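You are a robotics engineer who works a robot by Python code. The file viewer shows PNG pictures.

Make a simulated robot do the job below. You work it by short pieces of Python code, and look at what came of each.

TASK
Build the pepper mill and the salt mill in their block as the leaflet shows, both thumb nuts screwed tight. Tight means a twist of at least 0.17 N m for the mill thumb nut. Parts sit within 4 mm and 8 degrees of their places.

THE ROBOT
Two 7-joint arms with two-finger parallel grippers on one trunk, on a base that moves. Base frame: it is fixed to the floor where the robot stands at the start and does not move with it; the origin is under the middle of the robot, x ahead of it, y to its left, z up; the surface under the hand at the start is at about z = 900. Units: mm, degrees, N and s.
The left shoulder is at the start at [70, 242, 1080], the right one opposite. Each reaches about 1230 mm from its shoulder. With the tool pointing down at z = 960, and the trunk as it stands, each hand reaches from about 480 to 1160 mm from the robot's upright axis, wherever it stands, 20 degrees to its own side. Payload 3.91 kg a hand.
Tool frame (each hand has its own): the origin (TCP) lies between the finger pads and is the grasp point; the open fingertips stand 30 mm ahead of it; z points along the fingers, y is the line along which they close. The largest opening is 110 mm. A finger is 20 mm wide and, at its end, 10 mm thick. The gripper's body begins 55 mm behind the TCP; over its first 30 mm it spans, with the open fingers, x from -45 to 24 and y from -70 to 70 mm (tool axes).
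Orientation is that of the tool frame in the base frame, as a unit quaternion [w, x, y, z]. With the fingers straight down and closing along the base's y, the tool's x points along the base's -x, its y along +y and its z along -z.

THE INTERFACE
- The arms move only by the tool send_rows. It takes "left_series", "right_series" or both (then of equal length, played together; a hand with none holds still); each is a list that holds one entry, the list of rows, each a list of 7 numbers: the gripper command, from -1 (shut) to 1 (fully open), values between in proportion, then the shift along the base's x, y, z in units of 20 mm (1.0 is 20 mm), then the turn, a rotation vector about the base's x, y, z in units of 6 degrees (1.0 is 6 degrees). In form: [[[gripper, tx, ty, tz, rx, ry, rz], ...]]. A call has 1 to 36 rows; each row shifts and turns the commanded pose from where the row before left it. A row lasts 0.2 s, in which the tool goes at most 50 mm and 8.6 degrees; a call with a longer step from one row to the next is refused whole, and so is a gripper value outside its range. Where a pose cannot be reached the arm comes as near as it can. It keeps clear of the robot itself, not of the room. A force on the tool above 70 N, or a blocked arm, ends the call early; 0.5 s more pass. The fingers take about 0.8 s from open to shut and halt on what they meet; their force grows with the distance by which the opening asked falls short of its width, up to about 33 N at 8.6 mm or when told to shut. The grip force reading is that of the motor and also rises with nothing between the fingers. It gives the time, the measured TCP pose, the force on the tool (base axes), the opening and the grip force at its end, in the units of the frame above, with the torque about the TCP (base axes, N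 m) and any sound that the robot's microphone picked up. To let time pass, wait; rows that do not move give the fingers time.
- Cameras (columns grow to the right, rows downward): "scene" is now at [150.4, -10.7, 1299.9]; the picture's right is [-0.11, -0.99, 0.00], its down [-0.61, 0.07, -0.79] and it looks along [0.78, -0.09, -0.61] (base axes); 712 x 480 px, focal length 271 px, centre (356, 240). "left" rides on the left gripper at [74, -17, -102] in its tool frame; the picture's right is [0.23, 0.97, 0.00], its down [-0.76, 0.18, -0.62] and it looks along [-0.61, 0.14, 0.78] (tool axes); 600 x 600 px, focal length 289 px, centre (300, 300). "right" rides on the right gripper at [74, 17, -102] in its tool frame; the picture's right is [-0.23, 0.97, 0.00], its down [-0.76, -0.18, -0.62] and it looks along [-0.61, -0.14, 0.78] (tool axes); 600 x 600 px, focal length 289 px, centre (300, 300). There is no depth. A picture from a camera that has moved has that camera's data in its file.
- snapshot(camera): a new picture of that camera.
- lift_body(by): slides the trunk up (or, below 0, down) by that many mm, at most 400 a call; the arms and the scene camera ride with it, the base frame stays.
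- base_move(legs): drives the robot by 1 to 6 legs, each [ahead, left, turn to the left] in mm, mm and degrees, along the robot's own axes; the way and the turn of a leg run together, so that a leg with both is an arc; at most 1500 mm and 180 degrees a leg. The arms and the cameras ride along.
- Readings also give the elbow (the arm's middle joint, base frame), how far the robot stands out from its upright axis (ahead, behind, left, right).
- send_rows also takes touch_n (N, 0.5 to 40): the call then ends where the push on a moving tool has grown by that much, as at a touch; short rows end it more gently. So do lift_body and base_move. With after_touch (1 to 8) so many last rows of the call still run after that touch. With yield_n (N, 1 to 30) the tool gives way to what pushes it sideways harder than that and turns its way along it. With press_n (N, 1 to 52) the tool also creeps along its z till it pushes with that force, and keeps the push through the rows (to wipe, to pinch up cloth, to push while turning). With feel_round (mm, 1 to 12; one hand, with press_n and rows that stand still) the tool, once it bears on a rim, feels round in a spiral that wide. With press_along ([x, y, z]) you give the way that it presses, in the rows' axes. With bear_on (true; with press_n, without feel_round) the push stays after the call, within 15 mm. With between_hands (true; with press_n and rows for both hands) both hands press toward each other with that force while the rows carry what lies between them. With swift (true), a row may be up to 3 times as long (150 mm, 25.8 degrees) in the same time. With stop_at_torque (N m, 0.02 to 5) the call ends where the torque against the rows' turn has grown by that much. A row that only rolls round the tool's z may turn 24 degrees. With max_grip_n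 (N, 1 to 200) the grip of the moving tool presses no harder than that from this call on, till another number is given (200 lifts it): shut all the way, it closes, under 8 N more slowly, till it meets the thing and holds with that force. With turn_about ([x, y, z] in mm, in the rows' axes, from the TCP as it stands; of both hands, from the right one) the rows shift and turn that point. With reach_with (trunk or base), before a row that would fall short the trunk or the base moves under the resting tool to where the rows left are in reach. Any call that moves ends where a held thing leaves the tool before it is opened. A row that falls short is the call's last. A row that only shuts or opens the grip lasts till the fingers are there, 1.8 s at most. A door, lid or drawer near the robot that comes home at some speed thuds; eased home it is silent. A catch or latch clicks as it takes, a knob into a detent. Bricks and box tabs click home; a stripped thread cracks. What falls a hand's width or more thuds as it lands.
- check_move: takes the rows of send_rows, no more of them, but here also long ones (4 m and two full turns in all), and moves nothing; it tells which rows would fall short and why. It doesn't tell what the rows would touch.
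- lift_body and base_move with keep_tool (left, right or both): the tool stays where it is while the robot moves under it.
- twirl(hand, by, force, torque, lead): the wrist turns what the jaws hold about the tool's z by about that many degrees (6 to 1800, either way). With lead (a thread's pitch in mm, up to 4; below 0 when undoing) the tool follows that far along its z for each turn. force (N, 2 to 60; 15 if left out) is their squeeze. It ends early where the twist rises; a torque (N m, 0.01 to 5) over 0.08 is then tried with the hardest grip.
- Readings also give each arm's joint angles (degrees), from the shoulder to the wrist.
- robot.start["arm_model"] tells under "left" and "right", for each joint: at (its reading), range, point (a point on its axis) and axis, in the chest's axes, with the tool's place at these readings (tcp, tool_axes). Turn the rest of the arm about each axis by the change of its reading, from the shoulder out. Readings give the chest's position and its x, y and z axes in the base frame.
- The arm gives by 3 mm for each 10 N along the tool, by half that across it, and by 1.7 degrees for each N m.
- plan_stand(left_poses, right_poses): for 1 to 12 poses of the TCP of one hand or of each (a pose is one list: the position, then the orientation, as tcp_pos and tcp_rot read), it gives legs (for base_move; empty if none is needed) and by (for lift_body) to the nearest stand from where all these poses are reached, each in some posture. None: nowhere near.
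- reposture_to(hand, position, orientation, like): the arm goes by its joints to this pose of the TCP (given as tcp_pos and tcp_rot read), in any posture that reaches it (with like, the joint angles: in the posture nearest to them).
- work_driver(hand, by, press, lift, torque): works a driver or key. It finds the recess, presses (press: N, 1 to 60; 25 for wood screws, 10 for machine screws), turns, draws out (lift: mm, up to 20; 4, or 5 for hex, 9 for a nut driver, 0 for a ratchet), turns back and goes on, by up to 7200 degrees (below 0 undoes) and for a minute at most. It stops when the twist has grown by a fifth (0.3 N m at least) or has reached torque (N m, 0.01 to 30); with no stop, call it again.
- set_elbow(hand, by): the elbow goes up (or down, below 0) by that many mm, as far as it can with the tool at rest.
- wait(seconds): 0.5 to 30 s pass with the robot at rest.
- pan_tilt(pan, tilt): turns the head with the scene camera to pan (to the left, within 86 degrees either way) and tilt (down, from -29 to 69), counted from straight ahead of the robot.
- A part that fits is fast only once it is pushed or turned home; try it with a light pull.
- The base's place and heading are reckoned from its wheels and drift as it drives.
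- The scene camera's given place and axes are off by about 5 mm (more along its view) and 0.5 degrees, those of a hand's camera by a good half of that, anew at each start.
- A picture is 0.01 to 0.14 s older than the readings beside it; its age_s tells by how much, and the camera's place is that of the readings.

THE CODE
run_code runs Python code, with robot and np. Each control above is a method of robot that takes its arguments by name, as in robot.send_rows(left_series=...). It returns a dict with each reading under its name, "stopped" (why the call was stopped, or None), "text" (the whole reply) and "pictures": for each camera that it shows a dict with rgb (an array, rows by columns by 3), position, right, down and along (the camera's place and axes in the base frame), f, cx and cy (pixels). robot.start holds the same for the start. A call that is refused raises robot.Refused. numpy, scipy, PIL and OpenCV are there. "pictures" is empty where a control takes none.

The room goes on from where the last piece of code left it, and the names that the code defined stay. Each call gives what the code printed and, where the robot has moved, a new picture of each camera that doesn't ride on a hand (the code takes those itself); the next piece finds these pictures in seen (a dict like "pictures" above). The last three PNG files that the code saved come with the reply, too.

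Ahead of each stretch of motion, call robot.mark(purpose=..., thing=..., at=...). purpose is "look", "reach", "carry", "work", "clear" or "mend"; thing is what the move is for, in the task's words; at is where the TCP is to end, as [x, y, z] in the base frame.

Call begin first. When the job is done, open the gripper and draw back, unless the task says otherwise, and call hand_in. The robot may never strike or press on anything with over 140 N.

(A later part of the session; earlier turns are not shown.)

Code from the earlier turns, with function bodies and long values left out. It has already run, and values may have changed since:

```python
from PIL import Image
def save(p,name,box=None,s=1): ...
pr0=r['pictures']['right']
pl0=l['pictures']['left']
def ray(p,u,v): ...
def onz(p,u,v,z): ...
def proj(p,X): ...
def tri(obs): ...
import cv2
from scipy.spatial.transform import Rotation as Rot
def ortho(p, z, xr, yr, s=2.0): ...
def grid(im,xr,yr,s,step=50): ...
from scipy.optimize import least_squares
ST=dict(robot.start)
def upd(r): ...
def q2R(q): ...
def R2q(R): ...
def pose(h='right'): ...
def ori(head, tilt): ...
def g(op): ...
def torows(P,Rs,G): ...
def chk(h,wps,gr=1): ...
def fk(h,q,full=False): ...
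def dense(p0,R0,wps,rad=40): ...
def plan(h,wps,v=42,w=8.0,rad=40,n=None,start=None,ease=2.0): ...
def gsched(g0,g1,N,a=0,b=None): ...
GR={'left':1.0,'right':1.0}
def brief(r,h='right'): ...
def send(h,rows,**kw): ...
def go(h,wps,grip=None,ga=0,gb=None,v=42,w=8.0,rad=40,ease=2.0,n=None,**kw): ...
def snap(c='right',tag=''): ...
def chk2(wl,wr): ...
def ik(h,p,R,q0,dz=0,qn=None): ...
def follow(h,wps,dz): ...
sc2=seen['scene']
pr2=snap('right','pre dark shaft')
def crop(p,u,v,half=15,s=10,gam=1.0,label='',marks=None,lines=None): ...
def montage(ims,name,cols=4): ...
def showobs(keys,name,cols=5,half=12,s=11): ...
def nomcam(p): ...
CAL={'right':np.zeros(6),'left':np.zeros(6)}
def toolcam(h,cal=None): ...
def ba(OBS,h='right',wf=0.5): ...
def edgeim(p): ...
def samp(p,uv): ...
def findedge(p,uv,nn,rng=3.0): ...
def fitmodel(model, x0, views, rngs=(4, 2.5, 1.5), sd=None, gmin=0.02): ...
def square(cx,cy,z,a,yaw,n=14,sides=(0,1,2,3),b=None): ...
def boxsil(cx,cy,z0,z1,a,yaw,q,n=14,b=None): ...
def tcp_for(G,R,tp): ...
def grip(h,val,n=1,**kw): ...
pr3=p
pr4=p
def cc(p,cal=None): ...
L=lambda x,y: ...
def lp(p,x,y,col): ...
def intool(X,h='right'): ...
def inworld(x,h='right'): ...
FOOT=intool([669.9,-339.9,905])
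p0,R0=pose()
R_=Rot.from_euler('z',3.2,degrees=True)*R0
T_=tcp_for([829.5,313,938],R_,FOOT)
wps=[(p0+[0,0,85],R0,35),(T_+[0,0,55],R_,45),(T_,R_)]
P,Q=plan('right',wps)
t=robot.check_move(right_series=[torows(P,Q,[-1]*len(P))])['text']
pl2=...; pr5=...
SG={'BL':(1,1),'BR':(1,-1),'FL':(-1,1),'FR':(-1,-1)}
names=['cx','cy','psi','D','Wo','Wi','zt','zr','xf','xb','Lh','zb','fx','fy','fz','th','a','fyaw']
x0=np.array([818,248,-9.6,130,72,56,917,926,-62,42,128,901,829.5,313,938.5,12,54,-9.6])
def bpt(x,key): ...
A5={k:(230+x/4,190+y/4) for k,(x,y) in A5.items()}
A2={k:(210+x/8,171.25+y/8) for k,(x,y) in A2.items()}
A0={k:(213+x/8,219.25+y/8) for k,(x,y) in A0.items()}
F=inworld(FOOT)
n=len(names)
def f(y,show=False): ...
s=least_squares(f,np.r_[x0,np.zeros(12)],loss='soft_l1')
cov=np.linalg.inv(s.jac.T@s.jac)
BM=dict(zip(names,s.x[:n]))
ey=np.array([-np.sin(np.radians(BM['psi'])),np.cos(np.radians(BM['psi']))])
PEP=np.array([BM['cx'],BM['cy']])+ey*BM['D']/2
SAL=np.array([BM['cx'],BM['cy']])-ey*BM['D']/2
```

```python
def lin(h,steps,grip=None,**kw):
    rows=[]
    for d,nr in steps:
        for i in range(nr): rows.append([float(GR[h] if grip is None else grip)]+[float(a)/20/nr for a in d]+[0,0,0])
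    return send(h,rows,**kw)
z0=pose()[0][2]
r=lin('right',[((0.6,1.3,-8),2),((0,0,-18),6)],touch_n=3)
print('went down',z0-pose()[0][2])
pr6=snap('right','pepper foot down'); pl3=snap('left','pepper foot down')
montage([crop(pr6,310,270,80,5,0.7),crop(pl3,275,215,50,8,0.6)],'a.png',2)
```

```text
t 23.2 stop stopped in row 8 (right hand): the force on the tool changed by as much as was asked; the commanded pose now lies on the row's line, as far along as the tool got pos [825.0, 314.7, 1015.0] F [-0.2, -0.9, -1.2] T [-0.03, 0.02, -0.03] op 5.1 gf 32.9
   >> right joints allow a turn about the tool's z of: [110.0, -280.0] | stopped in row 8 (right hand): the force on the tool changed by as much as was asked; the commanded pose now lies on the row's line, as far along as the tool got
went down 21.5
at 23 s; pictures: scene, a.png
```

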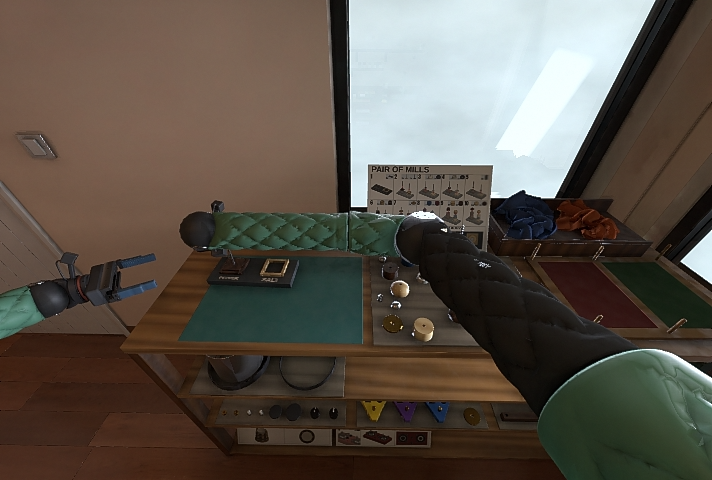

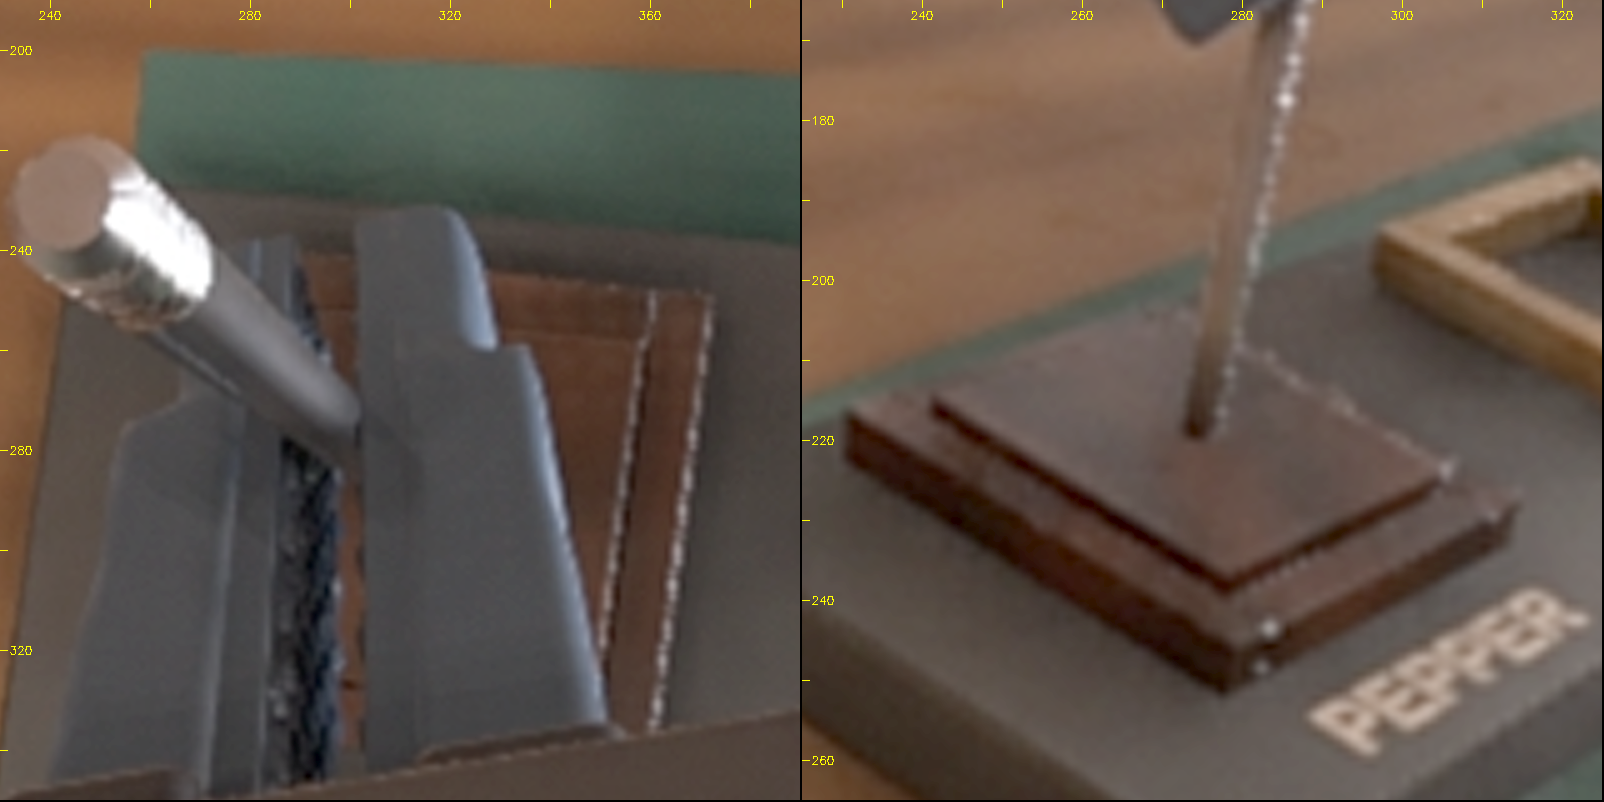

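```python
robot.mark(purpose='work',thing='pepper mill shaft',at=pose()[0].round(1).tolist())
r=lin('right',[((0,0,0),4)],press_n=9,press_along=[0,0,-1])
print(r['text'])
pl4=snap('left','pressed'); pr7=snap('right','pressed')
montage([crop(pl3,275,225,40,10,0.6),crop(pl4,275,225,40,10,0.6)],'a.png',2)
```

```text
t 24.1 stop None pos [824.5, 314.4, 1014.9] F [0.8, -0.8, 11.2] T [-0.06, 0.08, 0.03] op 5.1 gf 33.0
   >> right joints allow a turn about the tool's z of: [110.0, -280.0]
clock: 24.1
left_tcp_pos: [727.5, 506.4, 1012.6]
left_tcp_rot: [0.37, 0.614, -0.391, 0.577]
left_wrist_force: [0.2, 0.3, 0.3]
left_mean force: [-0.38, 0.06, 0.11]
left_torque: [0.0, 0.02, -0.02]
left_opening: 109.8
left_gripper_force: 0.1
left_joint angles: [47.6, 78.7, -69.3, 94.5, 2.9, 50.7, -113.8]
left_elbow: [181.0, 763.2, 1213.1]
right_tcp_pos: [824.5, 314.4, 1014.9]
right_tcp_rot: [-0.025, 0.93, 0.066, 0.36]
right_wrist_force: [0.8, -0.8, 11.2]
right_mean force: [1.55, 0.61, 7.43]
right_torque: [-0.06, 0.08, 0.03]
right_opening: 5.1
right_gripper_force: 33.0
right_joint angles: [75.8, -0.4, -87.5, 83.3, -146.2, 80.6, 78.6]
right_elbow: [593.1, -199.3, 1164.2]
right joints allow a turn about the tool's z of: [110.0, -280.0]
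trunk travel left (down, up): [-743.0, 197.0]
robot x, y, heading: [-0.8, 4.4, -0.1]
stands out: [852.0, 270.0, 850.0, 304.0]
chest position: [10.7, 7.1, 1298.0]
chest axes: [[1.0, -0.0001, -0.0082], [0.0001, 1.0, -0.0056], [0.0082, 0.0056, 1.0]]
head pan, tilt: [-6.4, 37.4]
at 24 s; pictures: scene, a.png
```

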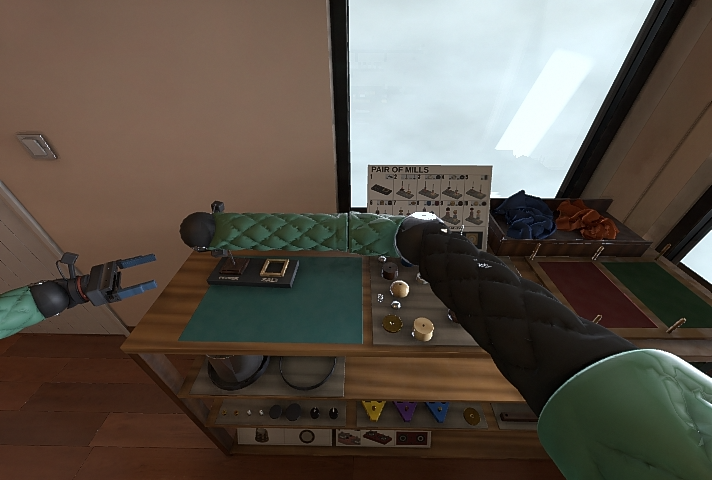

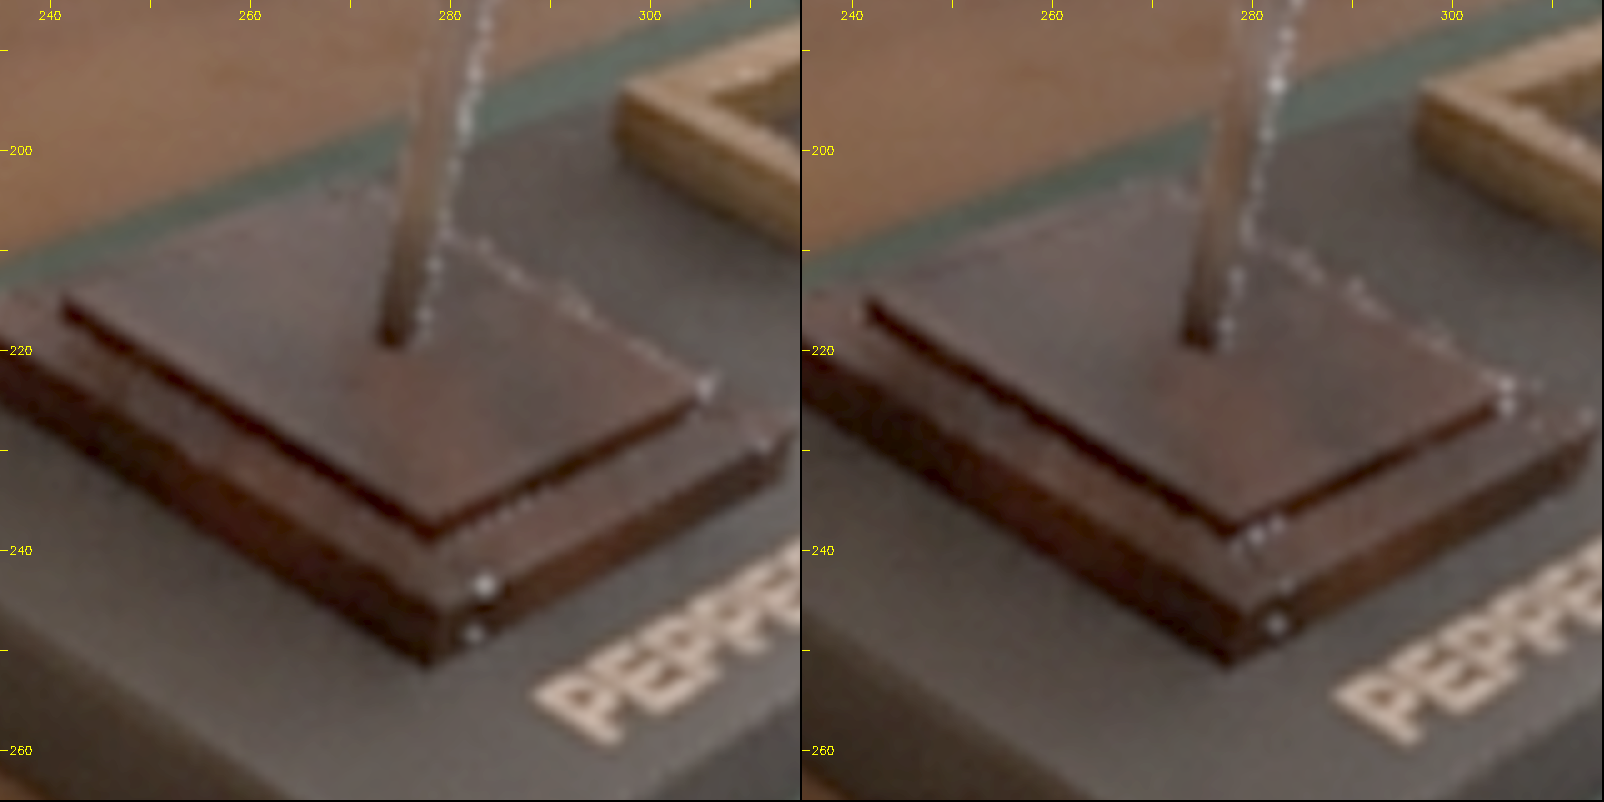

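```python
md=lambda x,q: boxsil(x[0],x[1],905.5,915.5,x[2],x[3],q)
for p in(pr2,pr3,pr4):
    x,e,E=fitmodel(md,[767,-384,54,-35.2],[(p,None)],rngs=(3,2,1.5)); print(x.round(1),round(e,2))
LS=x.copy()
p0,R0=pose()
robot.mark(purpose='clear',thing='pepper mill shaft',at=(p0+[-50,-7,25]).round(1).tolist())
r=lin('right',[((0,0,2),2)],grip=g(28))
p0,R0=pose()
R_=ori(-5,42); T_=tcp_for([LS[0],LS[1],1000],R_,[0,0,8])
robot.mark(purpose='reach',thing='salt mill shaft',at=T_.round(1).tolist())
wps=[(p0+[-70,-10,25],R0,30),(T_+[-60,5,25],R_,30),(T_,R_)]
r=go('right',wps,v=45,ease=3); print(T_.round(1),ST['right_joint angles'])
pr8=snap('right','at light shaft'); q=cc(pr8)
montage([crop(pr8,300,260,90,4,0.8,'',[proj(q,[LS[0],LS[1],z]) for z in(915.5,1000,1071)],[proj(q,square(LS[0],LS[1],915.5,54,LS[3])[0])])],'a.png',1)
pl5=snap('left','pepper shaft in'); save(pl5,'b.png',(150,0,450,300),3)
print(intool([LS[0],LS[1],1000]))
```

```text
[ 767.4 -384.3   55.6  -35.3] 0.07
[ 767.2 -385.2   55.3  -35.3] 0.05
[ 766.9 -385.4   55.3  -35.3] 0.07
t 25.3 stop None pos [824.8, 316.0, 1014.2] F [0.1, 0.6, 0.3] T [0.01, 0.0, -0.04] op 27.8 gf 0.1
   >> right joints allow a turn about the tool's z of: [110.0, -280.0]
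t 30.5 stop None pos [761.2, -386.0, 1006.7] F [0.9, -0.1, 0.1] T [0.01, 0.0, -0.02] op 27.8 gf 0.1
   >> right joints allow a turn about the tool's z of: [110.0, -260.0]
[ 761.6 -384.9 1005.9] [71.0, 69.3, -84.7, 119.5, -141.4, 61.8, 68.8]
[-0.3163959  -1.14244424  8.74742317]
at 31 s; pictures: scene, a.png, b.png
```

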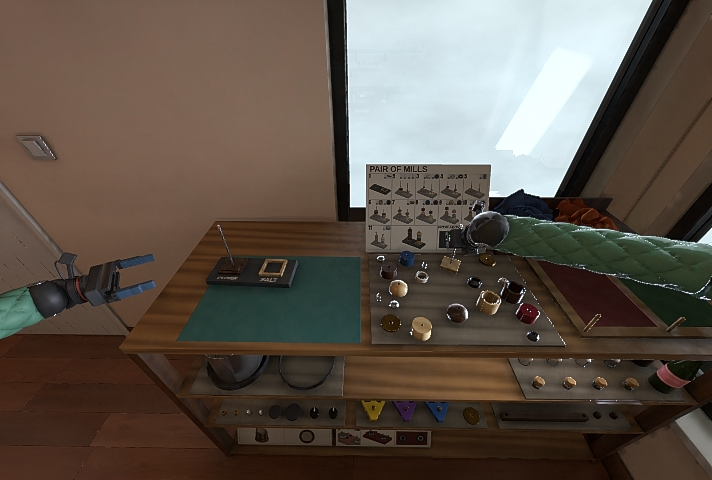

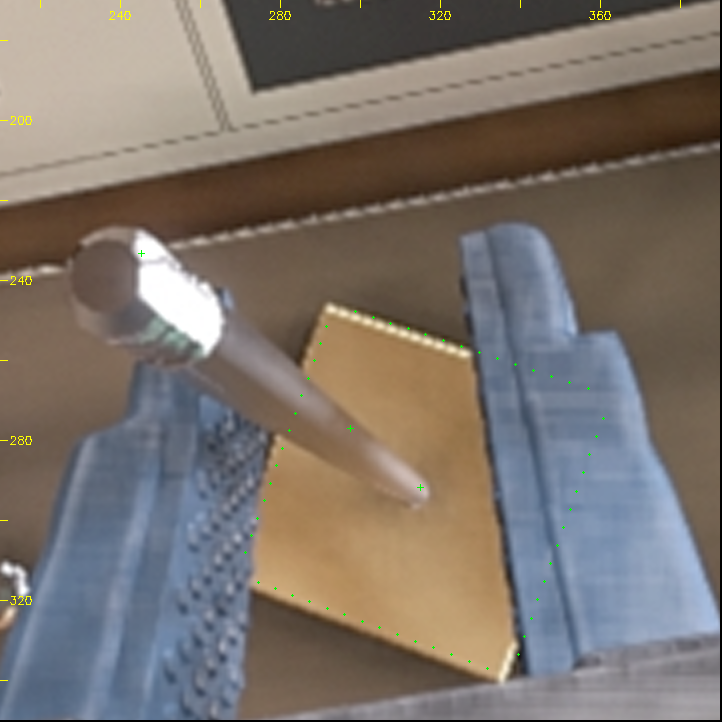

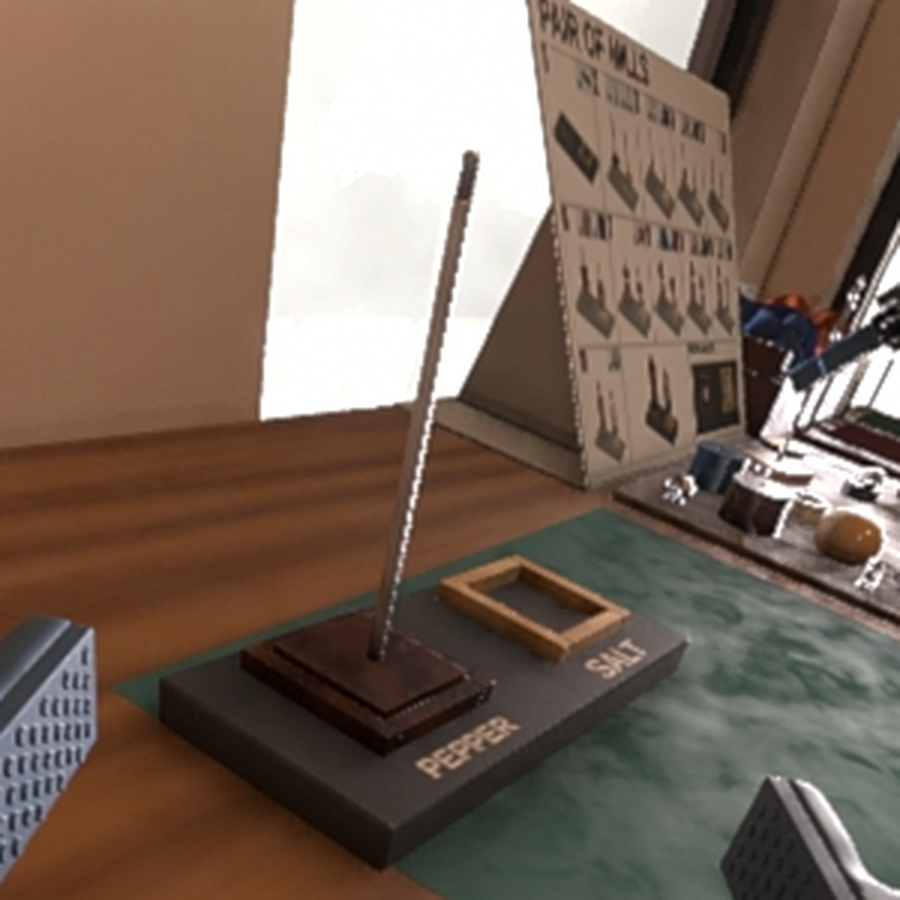

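```python
r=send('right',[[g(20),0.2/20,2.5/20,0,0,0,0],[-1,0,0,0,0,0,0]])
pr9=snap('right','light shaft held')
p0,R0=pose()
q=cc(pr9)
montage([crop(pr9,300,260,90,4,0.8,'',[proj(q,[LS[0]-0.8,LS[1]+1.4,z]) for z in(915.5,1000,1071)],[proj(q,square(LS[0]-0.8,LS[1]+1.4,915.5,54,LS[3])[0])])],'a.png',1)
FOOT=intool([LS[0]-0.8,LS[1]+1.4,905.5]); print(FOOT); FOOT[1]=0
if ST['right_opening']>3 and ST['right_opening']<8:
    R_=Rot.from_euler('z',25.4,degrees=True)*R0
    T_=tcp_for([SAL[0],SAL[1],935],R_,FOOT)
    robot.mark(purpose='carry',thing='salt mill shaft',at=tcp_for([SAL[0],SAL[1],917.5],R_,FOOT).round(1).tolist())
    wps=[(p0+[-10,0,85],R0,35),(T_+[0,0,55],R_,45),(T_,R_)]
    r=go('right',wps,v=42,ease=3); print(T_.round(1),ST['right_joint angles'],ST['right_tcp_rot'],R2q(R_),ST['left_tcp_pos'])
    pr10=snap('right','over salt'); pl6=snap('left','over salt')
    F=inworld(FOOT); print(F)
    ims=[]
    for p,hf,s in((pr10,75,6),(pl6,45,10)):
        q=cc(p); ims.append(crop(p,*proj(q,F),hf,s,0.7,'',[],[proj(q,square(*SAL,926,71.6,-9.9)[0]),proj(q,square(*F,54,-9.9)[0]),proj(q,square(*(F+[0,0,10]),54,-9.9)[0])]))
    montage(ims,'b.png',2)
```

```text
t 31.6 stop None pos [760.4, -382.6, 1006.3] F [-0.5, 0.1, 0.5] T [0.01, -0.01, 0.02] op 5.5 gf 32.1
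   >> right joints allow a turn about the tool's z of: [110.0, -260.0]
[-62.95977519   0.75177659  78.93495926]
t 36.7 stop None pos [802.5, 181.8, 1035.7] F [-0.5, 0.0, -0.7] T [-0.02, 0.0, -0.03] op 5.4 gf 32.3
   >> right joints allow a turn about the tool's z of: [130.0, -290.0]
[ 802.5  184.2 1035.8] [77.3, 16.7, -87.5, 101.3, -141.3, 73.5, 69.5] [-0.063, 0.919, 0.163, 0.352] [-0.06189865560265965, 0.9195921724500234, 0.16316232322104188, 0.3519898423027885] [727.5, 506.5, 1012.9]
[808.00383354 183.93028407 934.90401402]
at 37 s; pictures: scene, a.png, b.png
```

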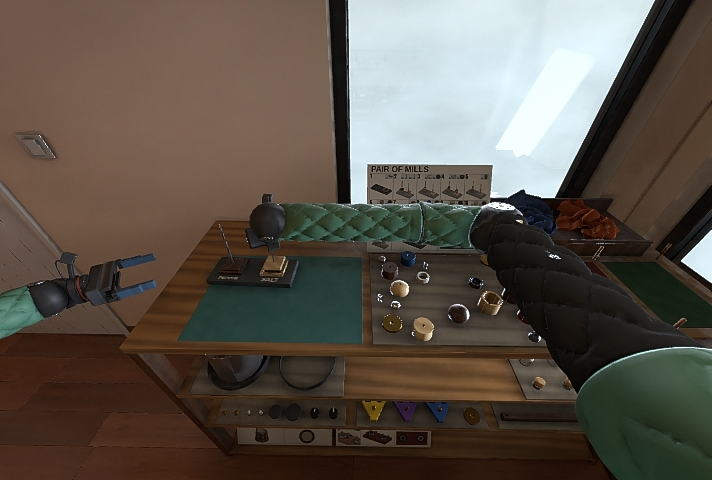

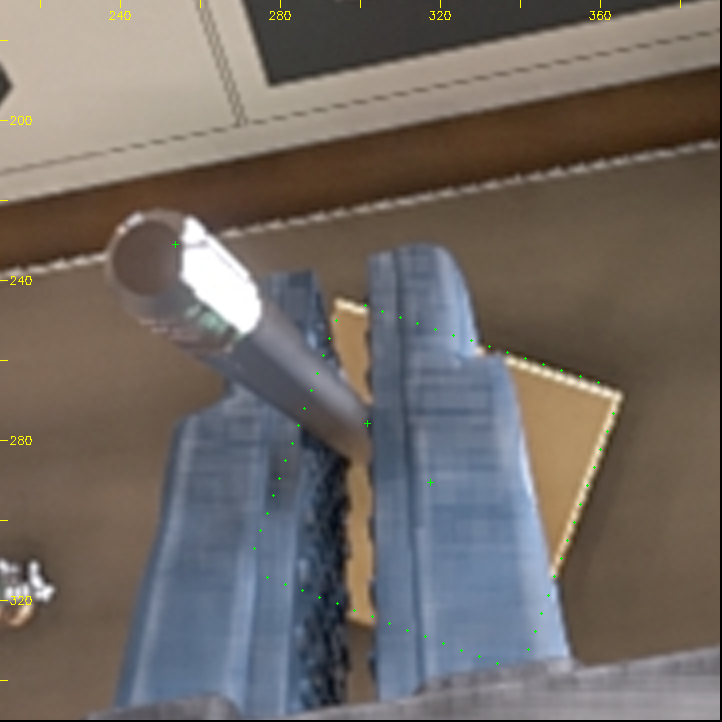

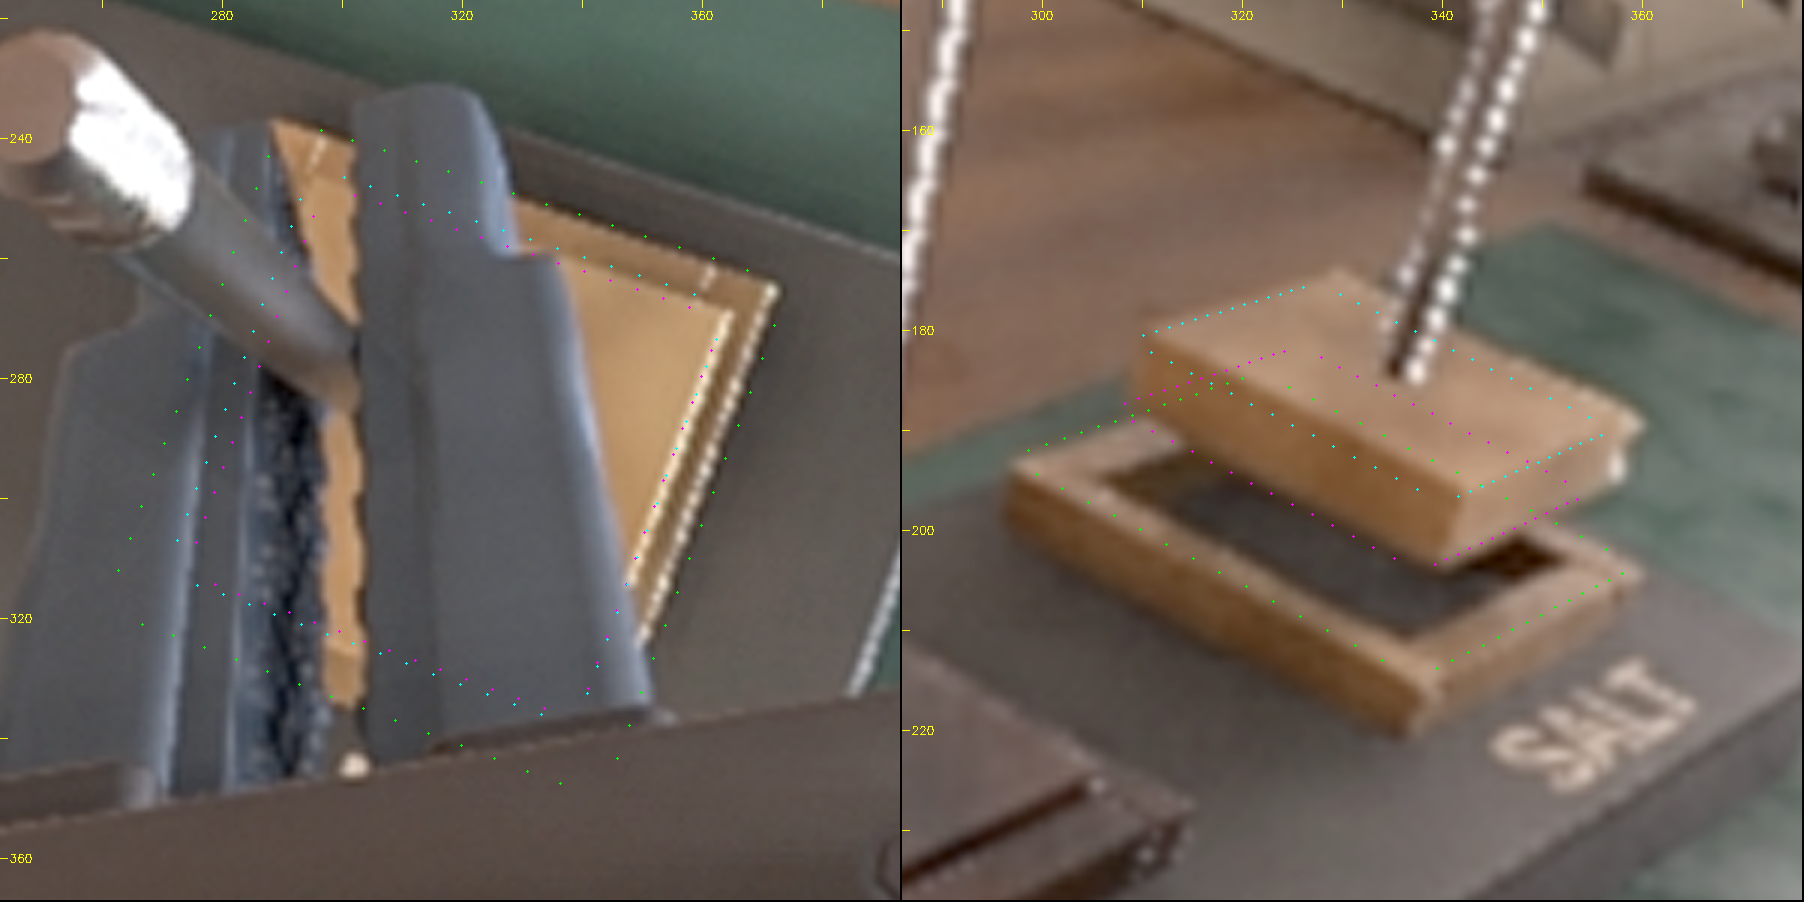

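```python
Rb=Rot.from_euler('z',-9.9,degrees=True)
a=onz(cc(pr10),365.2,269.0,F[2]+10); b=onz(cc(pr10),372.7,265.0,926)
print('salt  frame-foot corner',Rb.inv().apply(b-a).round(1))
a=onz(cc(pr6),359.6,258.3,928); b=onz(cc(pr6),372.6,249.0,926)
print('pepper seated',Rb.inv().apply(b-a).round(1))
montage([crop(pr10,362,272,22,14,0.7,'',[(365.2,269),(372.7,265)]),crop(pr6,362,258,22,14,0.7,'',[(359.6,258.3),(372.6,249)])],'a.png',2)
q=cc(pl6)
ft={'BL':(310,180.3),'BR':(329.5,173.5),'FR':(360.3,189.3),'FL':(342.1,196.7)}
fr={'BL':(296.8,193.2),'FR':(360.5,204.2),'FL':(337.3,216.2)}
print(np.mean([onz(q,*uv,F[2]+10)-Rb.apply([SG[k][0]*27,SG[k][1]*27,0]) for k,uv in ft.items()],0).round(1))
print(np.mean([onz(q,*uv,926)-Rb.apply([SG[k][0]*35.8,SG[k][1]*35.8,0]) for k,uv in fr.items()],0).round(1))
```

```text
salt  frame-foot corner [  8.   -4.8 -18.9]
pepper seated [ 8.1 -8.3 -2. ]
[807.2 176.7 944.9]
[806.6 188.1 926. ]
at 37 s; pictures: a.png
```

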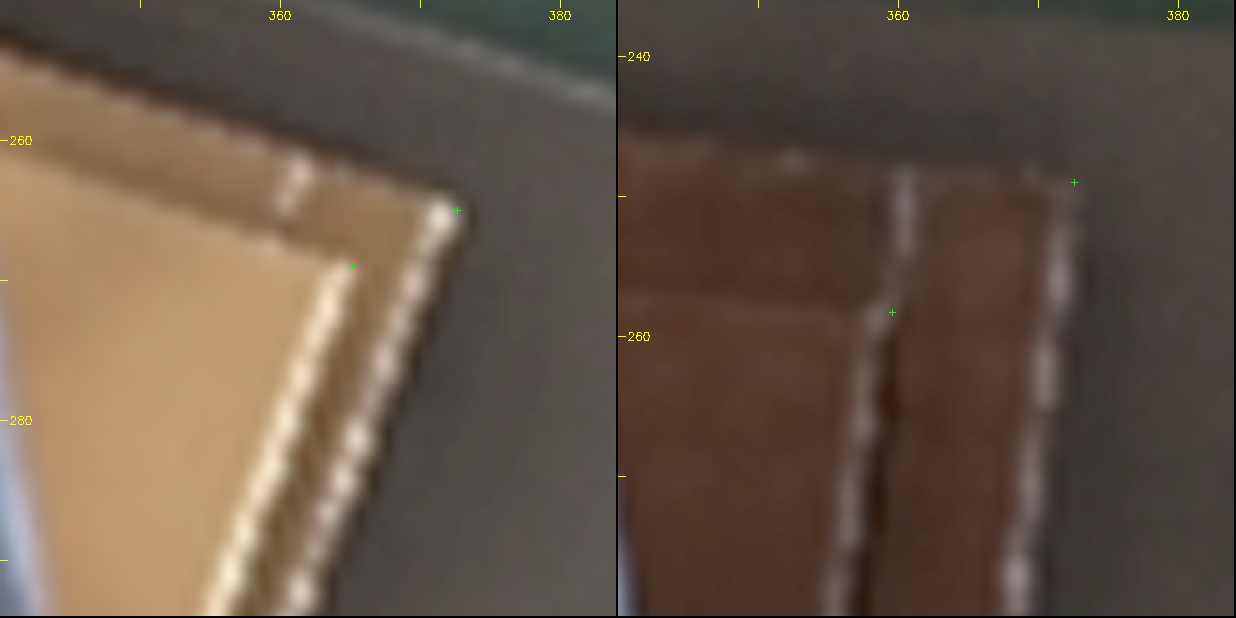

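```python
z0=pose()[0][2]
r=lin('right',[((0.7,3.4,-5),2),((0,0,-18),6)],touch_n=3)
print('went down',z0-pose()[0][2],'foot z',inworld(FOOT))
pr11=snap('right','salt foot down'); pl7=snap('left','salt foot down')
montage([crop(pr11,330,275,66,6,0.7),crop(pl7,328,200,40,10,0.7)],'a.png',2)
```

```text
t 38.8 stop stopped in row 8 (right hand): the force on the tool changed by as much as was asked; the commanded pose now lies on the row's line, as far along as the tool got pos [803.7, 185.5, 1018.7] F [-1.0, 0.1, -0.9] T [0.04, 0.01, -0.01] op 5.4 gf 32.1
   >> right joints allow a turn about the tool's z of: [130.0, -290.0] | stopped in row 8 (right hand): the force on the tool changed by as much as was asked; the commanded pose now lies on the row's line, as far along as the tool got
went down 17.0 foot z [809.1780763  187.7586429  917.90540542]
at 39 s; pictures: scene, a.png
```

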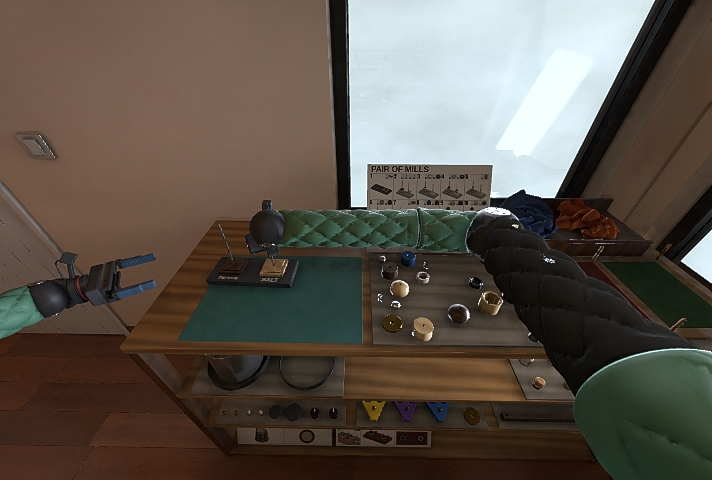

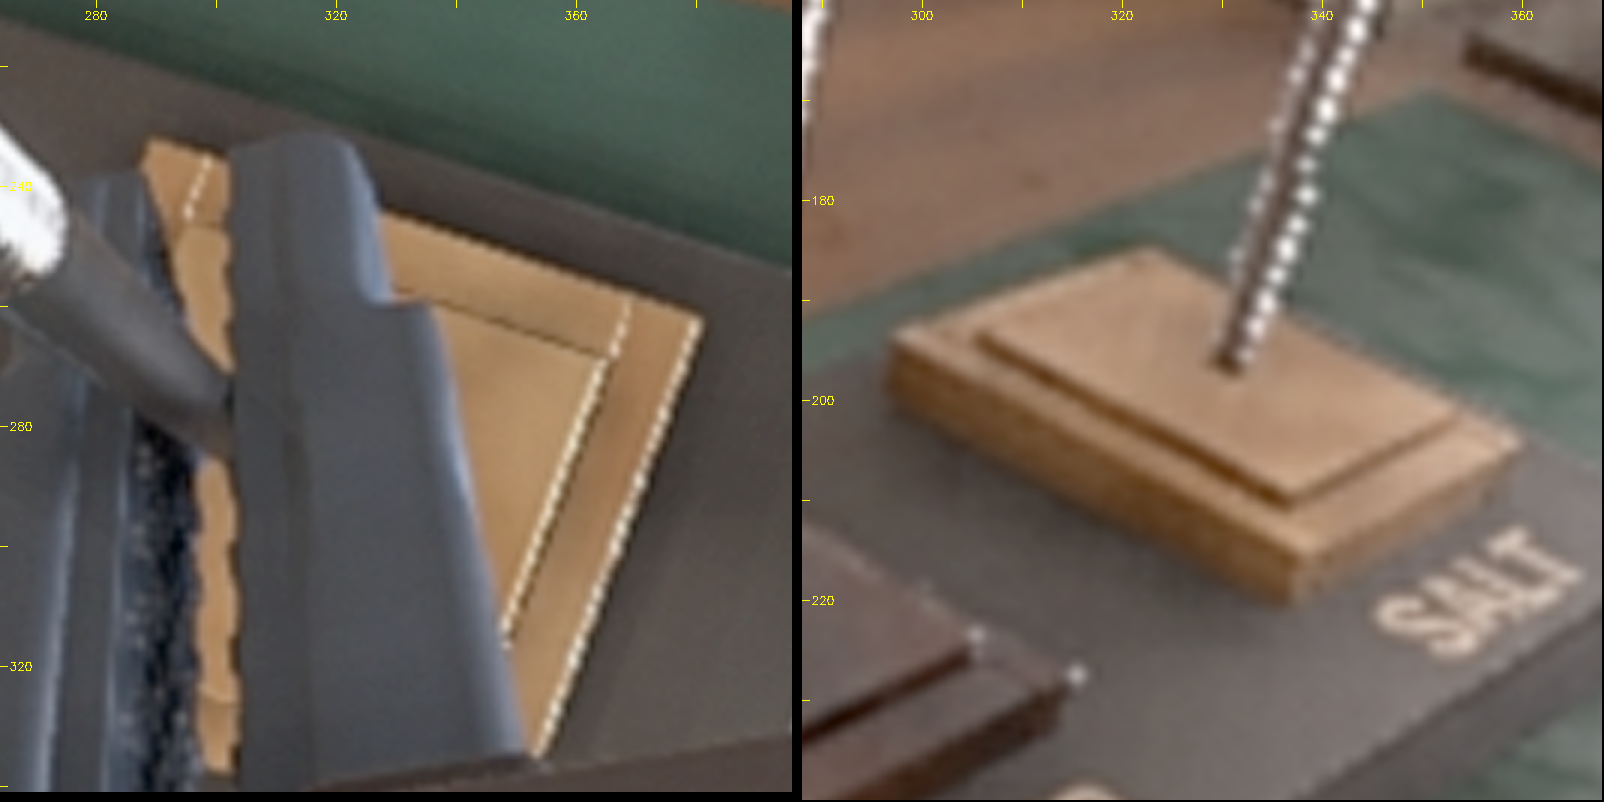

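```python
ZT=905.5
def circ(cx,cy,z,r,n=36,a0=0,a1=360):
    a=np.radians(np.linspace(a0,a1,n,endpoint=(a1-a0)<360)); 
    return np.c_[cx+r*np.cos(a),cy+r*np.sin(a),np.full(n,z)],np.c_[-np.sin(a),np.cos(a),np.zeros(n)]
def cylsil(cx,cy,z0,z1,r,q,ri=None,fulltop=True):
    o=np.array(q['position']); d=o[:2]-[cx,cy]; D=np.linalg.norm(d); az=np.degrees(np.arctan2(d[1],d[0]))
    al=np.degrees(np.arccos(min(r/D,0.999)))
    L=[circ(cx,cy,z1,r,30,az+al,az+360-al)]
    if fulltop: L.append(circ(cx,cy,z1,r,14,az-al*0.85,az+al*0.85))
    L.append(circ(cx,cy,z0,r,18,az-al*0.95,az+al*0.95))
    for s in(-1,1):
        a=np.radians(az+s*al); zz=np.linspace(z0,z1,7)[1:-1]
        L.append((np.c_[np.full(5,cx+r*np.cos(a)),np.full(5,cy+r*np.sin(a)),zz],np.tile([0,0,1.],(5,1))))
    if ri: L.append(circ(cx,cy,z1,ri,24))
    return np.vstack([l[0] for l in L]),np.vstack([l[1] for l in L])
def ellsil(c,a,b,q,n=48):
    S=np.array([a,a,b]); o=(np.array(q['position'])-c)/S; D=np.linalg.norm(o); w=o/D
    u=np.cross(w,[0.3,1,0.1]);u/=np.linalg.norm(u);v=np.cross(w,u); t=np.linspace(0,2*np.pi,n,endpoint=False)[:,None]
    rr=np.sqrt(1-1/D**2)
    return c+S*(w/D+rr*(np.cos(t)*u+np.sin(t)*v)),S*(-np.sin(t)*u+np.cos(t)*v)
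def hull(p):
    # image mask of the right gripper itself
    if '_m' not in p:
        m=np.zeros((600,600),np.uint8); q=toolcam('right'); h=p['op']/2
        for s in(-1,1):
            for (z0,z1,t) in((-55,10,16),(10,30.5,10.5)):
                pts=np.array([[x,s*y,z] for x in(-10.5,10.5) for y in(h-0.3,h+t) for z in(z0,z1)])
                cv2.fillConvexPoly(m,cv2.convexHull(np.round(proj(q,pts)).astype(np.int32)),1)
        cv2.fillConvexPoly(m,np.array([[0,392],[70,374],[535,305],[565,300],[600,330],[600,600],[0,600]],np.int32),1)
        p['_m']=cv2.dilate(m,np.ones((5,5),np.uint8))
    return p['_m']
def free(p):
    if p.get('cam')!='right': return None
    m=hull(p); return lambda uv: m[np.clip(uv[:,1].astype(int),0,599),np.clip(uv[:,0].astype(int),0,599)]==0
PARTS={ # x,y,h,r,(ri)
'blue':[804,-246.6,29,25],'dup':[756,-173.7,29,26],'plateB':[773.3,-515.8,9,27],'red':[546,-512,29,26],'lup':[545,-222,29,26],'plateA':[568,-146,8,27],
'wring':[718,-277,14,19,13],'bring':[680,-430,14,19,13],'ltube':[592,-427,36,27,20],'dtube':[615,-517,36,27,20]}
VIEWS=[pr0,pr2,pr3,pr8]
ims=[]
for k,x0 in PARTS.items():
    md=lambda x,q: cylsil(x[0],x[1],ZT,ZT+x[2],x[3],q,x[4] if len(x)>4 else None)
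    vs=[]
    for p in VIEWS:
        uv=proj(cc(p),md(x0,cc(p))[0]); ok=free(p)(uv)&(uv>2).all(1)&(uv<598).all(1)
        if ok.mean()>0.3: vs.append((p,free(p)))
    if not vs: print(k,'not seen'); continue
    x,e,E=fitmodel(md,x0,vs,rngs=(5,4,2.5,1.5),sd=[5,5,4,2,2][:len(x0)]); print(k,x.round(1),round(e,2),len(vs)); PARTS[k]=list(x)
    for p,_ in vs[-2:]:
        q=cc(p); ims.append(crop(p,*proj(q,[x[0],x[1],ZT+x[2]/2]),52,3,0.7,k,[],[proj(q,md(x,q)[0])]))
montage(ims,'a.png',5)
save(pr8,'b.png',(0,0,600,380),2)
```

```text
blue [ 803.2 -247.8   29.9   22.8] 0.34 4
dup [ 754.3 -175.4   29.9   24.4] 0.51 4
plateB [ 775.6 -517.4    6.9   25.7] 0.43 4
red [ 549.2 -508.7   29.2   22.4] 0.23 1
lup [ 538.9 -215.7   14.1   25.9] 0.15 1
plateA [ 568.7 -139.6    0.    27.1] 0.07 1
wring [ 722.1 -273.6   11.3   19.5   13.6] 0.3 3
bring [ 681.  -429.8   13.1   17.5   15.3] 0.61 3
ltube [ 593.3 -420.5   42.9   26.    19.1] 0.24 2
dtube [ 619.6 -503.8   53.1   21.2   21.1] 0.37 1
at 39 s; pictures: a.png, b.png
```

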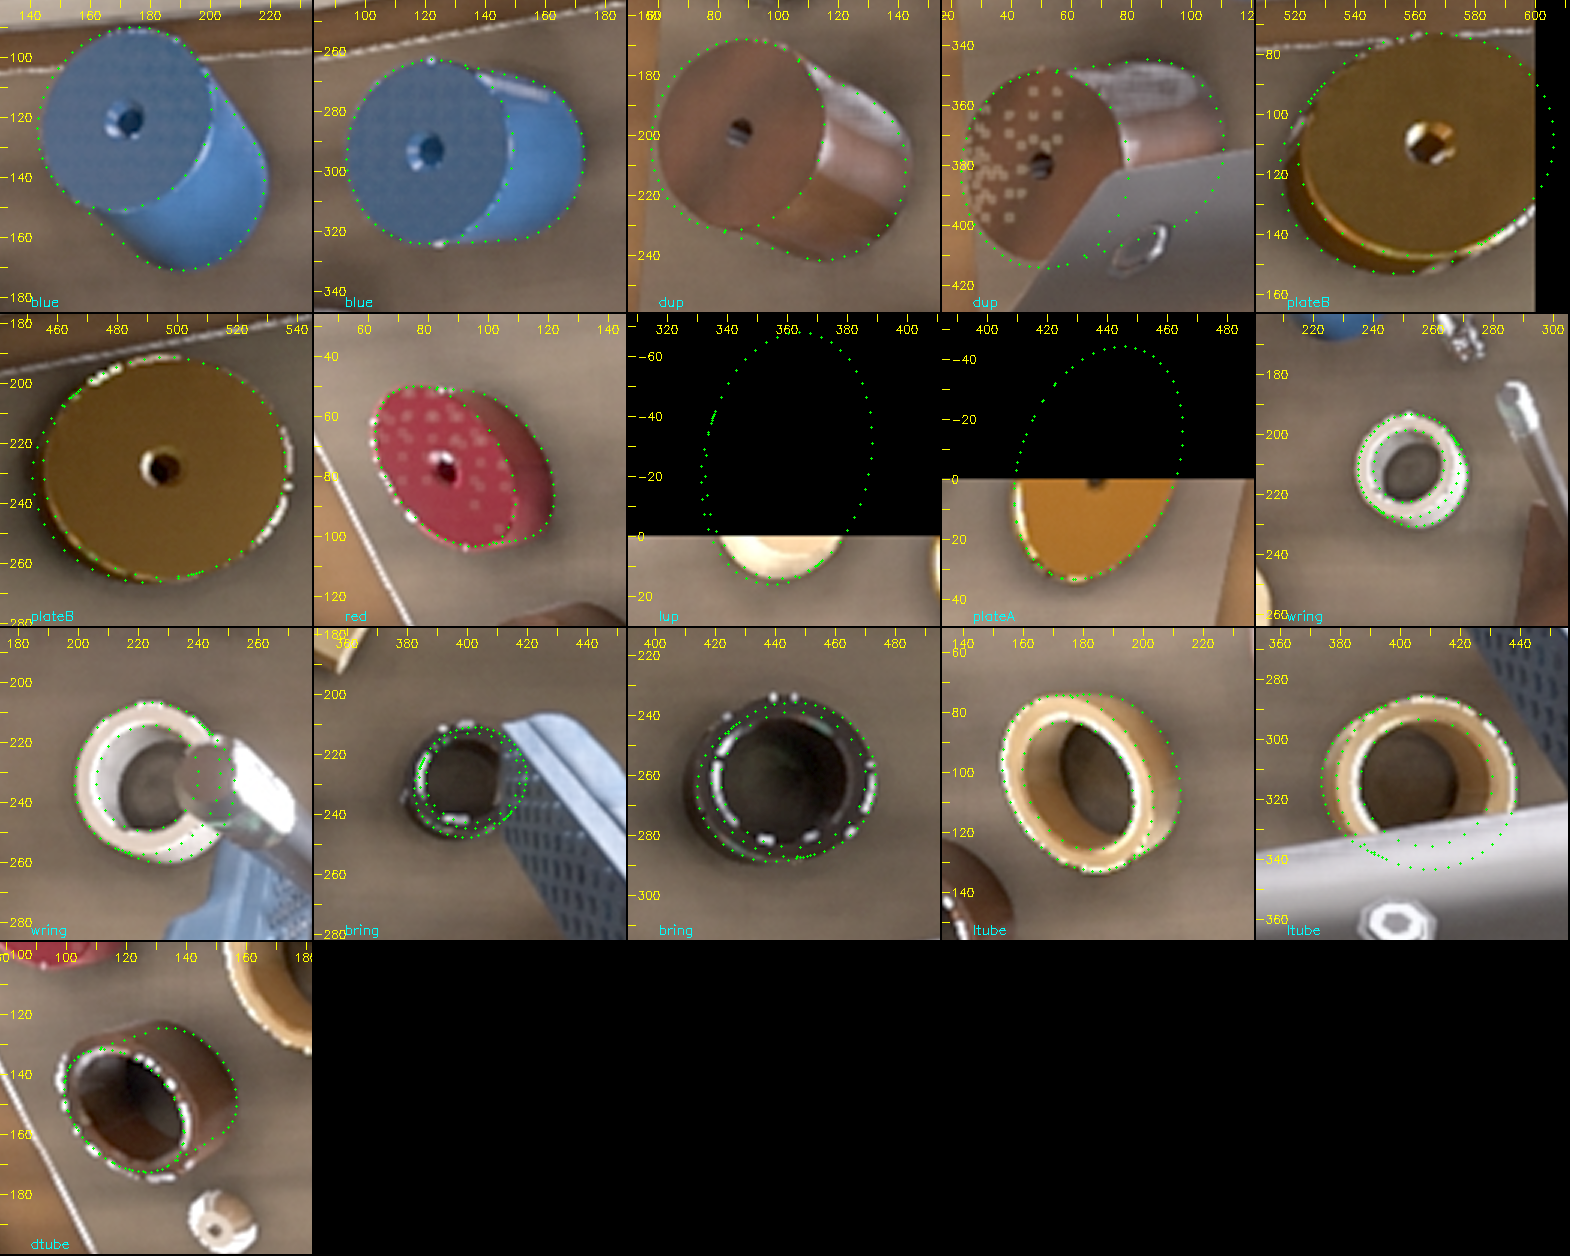

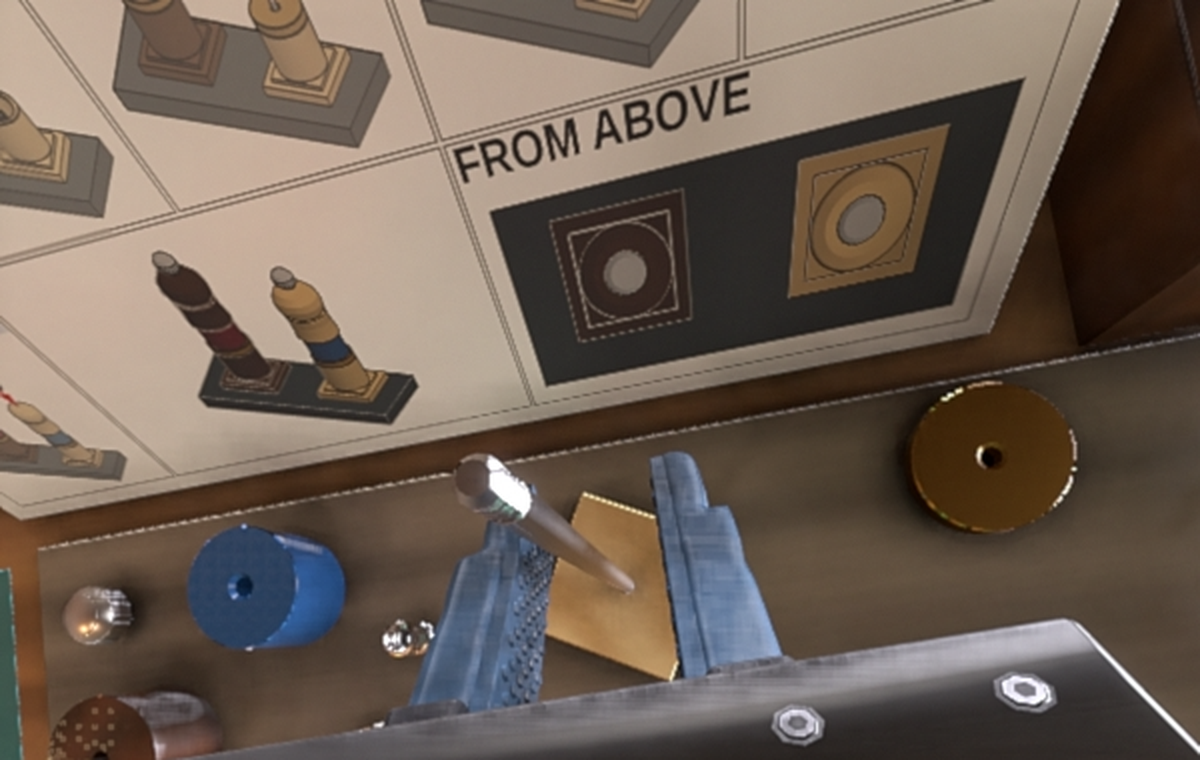

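```python
def toolview(p,ref,y,xr=(-90,100),zr=(-260,50),s=4):
    R=ref['_R']; xs=np.arange(xr[1],xr[0],-1/s); zs=np.arange(zr[1],zr[0],-1/s); Z,Xx=np.meshgrid(zs,xs)
    W=np.stack([Xx,np.full_like(Xx,y),Z],-1)@R.as_matrix().T+ref['tcp']
    uv=proj(cc(p),W).astype(np.float32); im=cv2.remap(p['rgb'],uv[...,0]-0.5,uv[...,1]-0.5,cv2.INTER_CUBIC); im=np.ascontiguousarray((255*(im/255.)**0.55).astype(np.uint8))
    for x in range(-80,101,20):
        for z in range(-260,51,20): cv2.drawMarker(im,(int((zr[1]-z)*s),int((xr[1]-x)*s)),(0,255,255),0,5,1)
        cv2.putText(im,str(x),(2,int((xr[1]-x)*s)+4),0,0.45,(255,0,0),1)
    for z in range(-260,51,20): cv2.putText(im,str(z),(int((zr[1]-z)*s)-12,im.shape[0]-5),0,0.45,(255,0,0),1)
    return im
cc(pr6);cc(pr11)
montage([toolview(pl3,pr6,0),toolview(pl7,pr11,0)],'a.png',1)
save(pl7,'b.png',(250,0,600,260),4)
save(sc2,'c.png',(420,150,600,290),7)
```

```text
at 39 s; pictures: a.png, b.png, c.png
```

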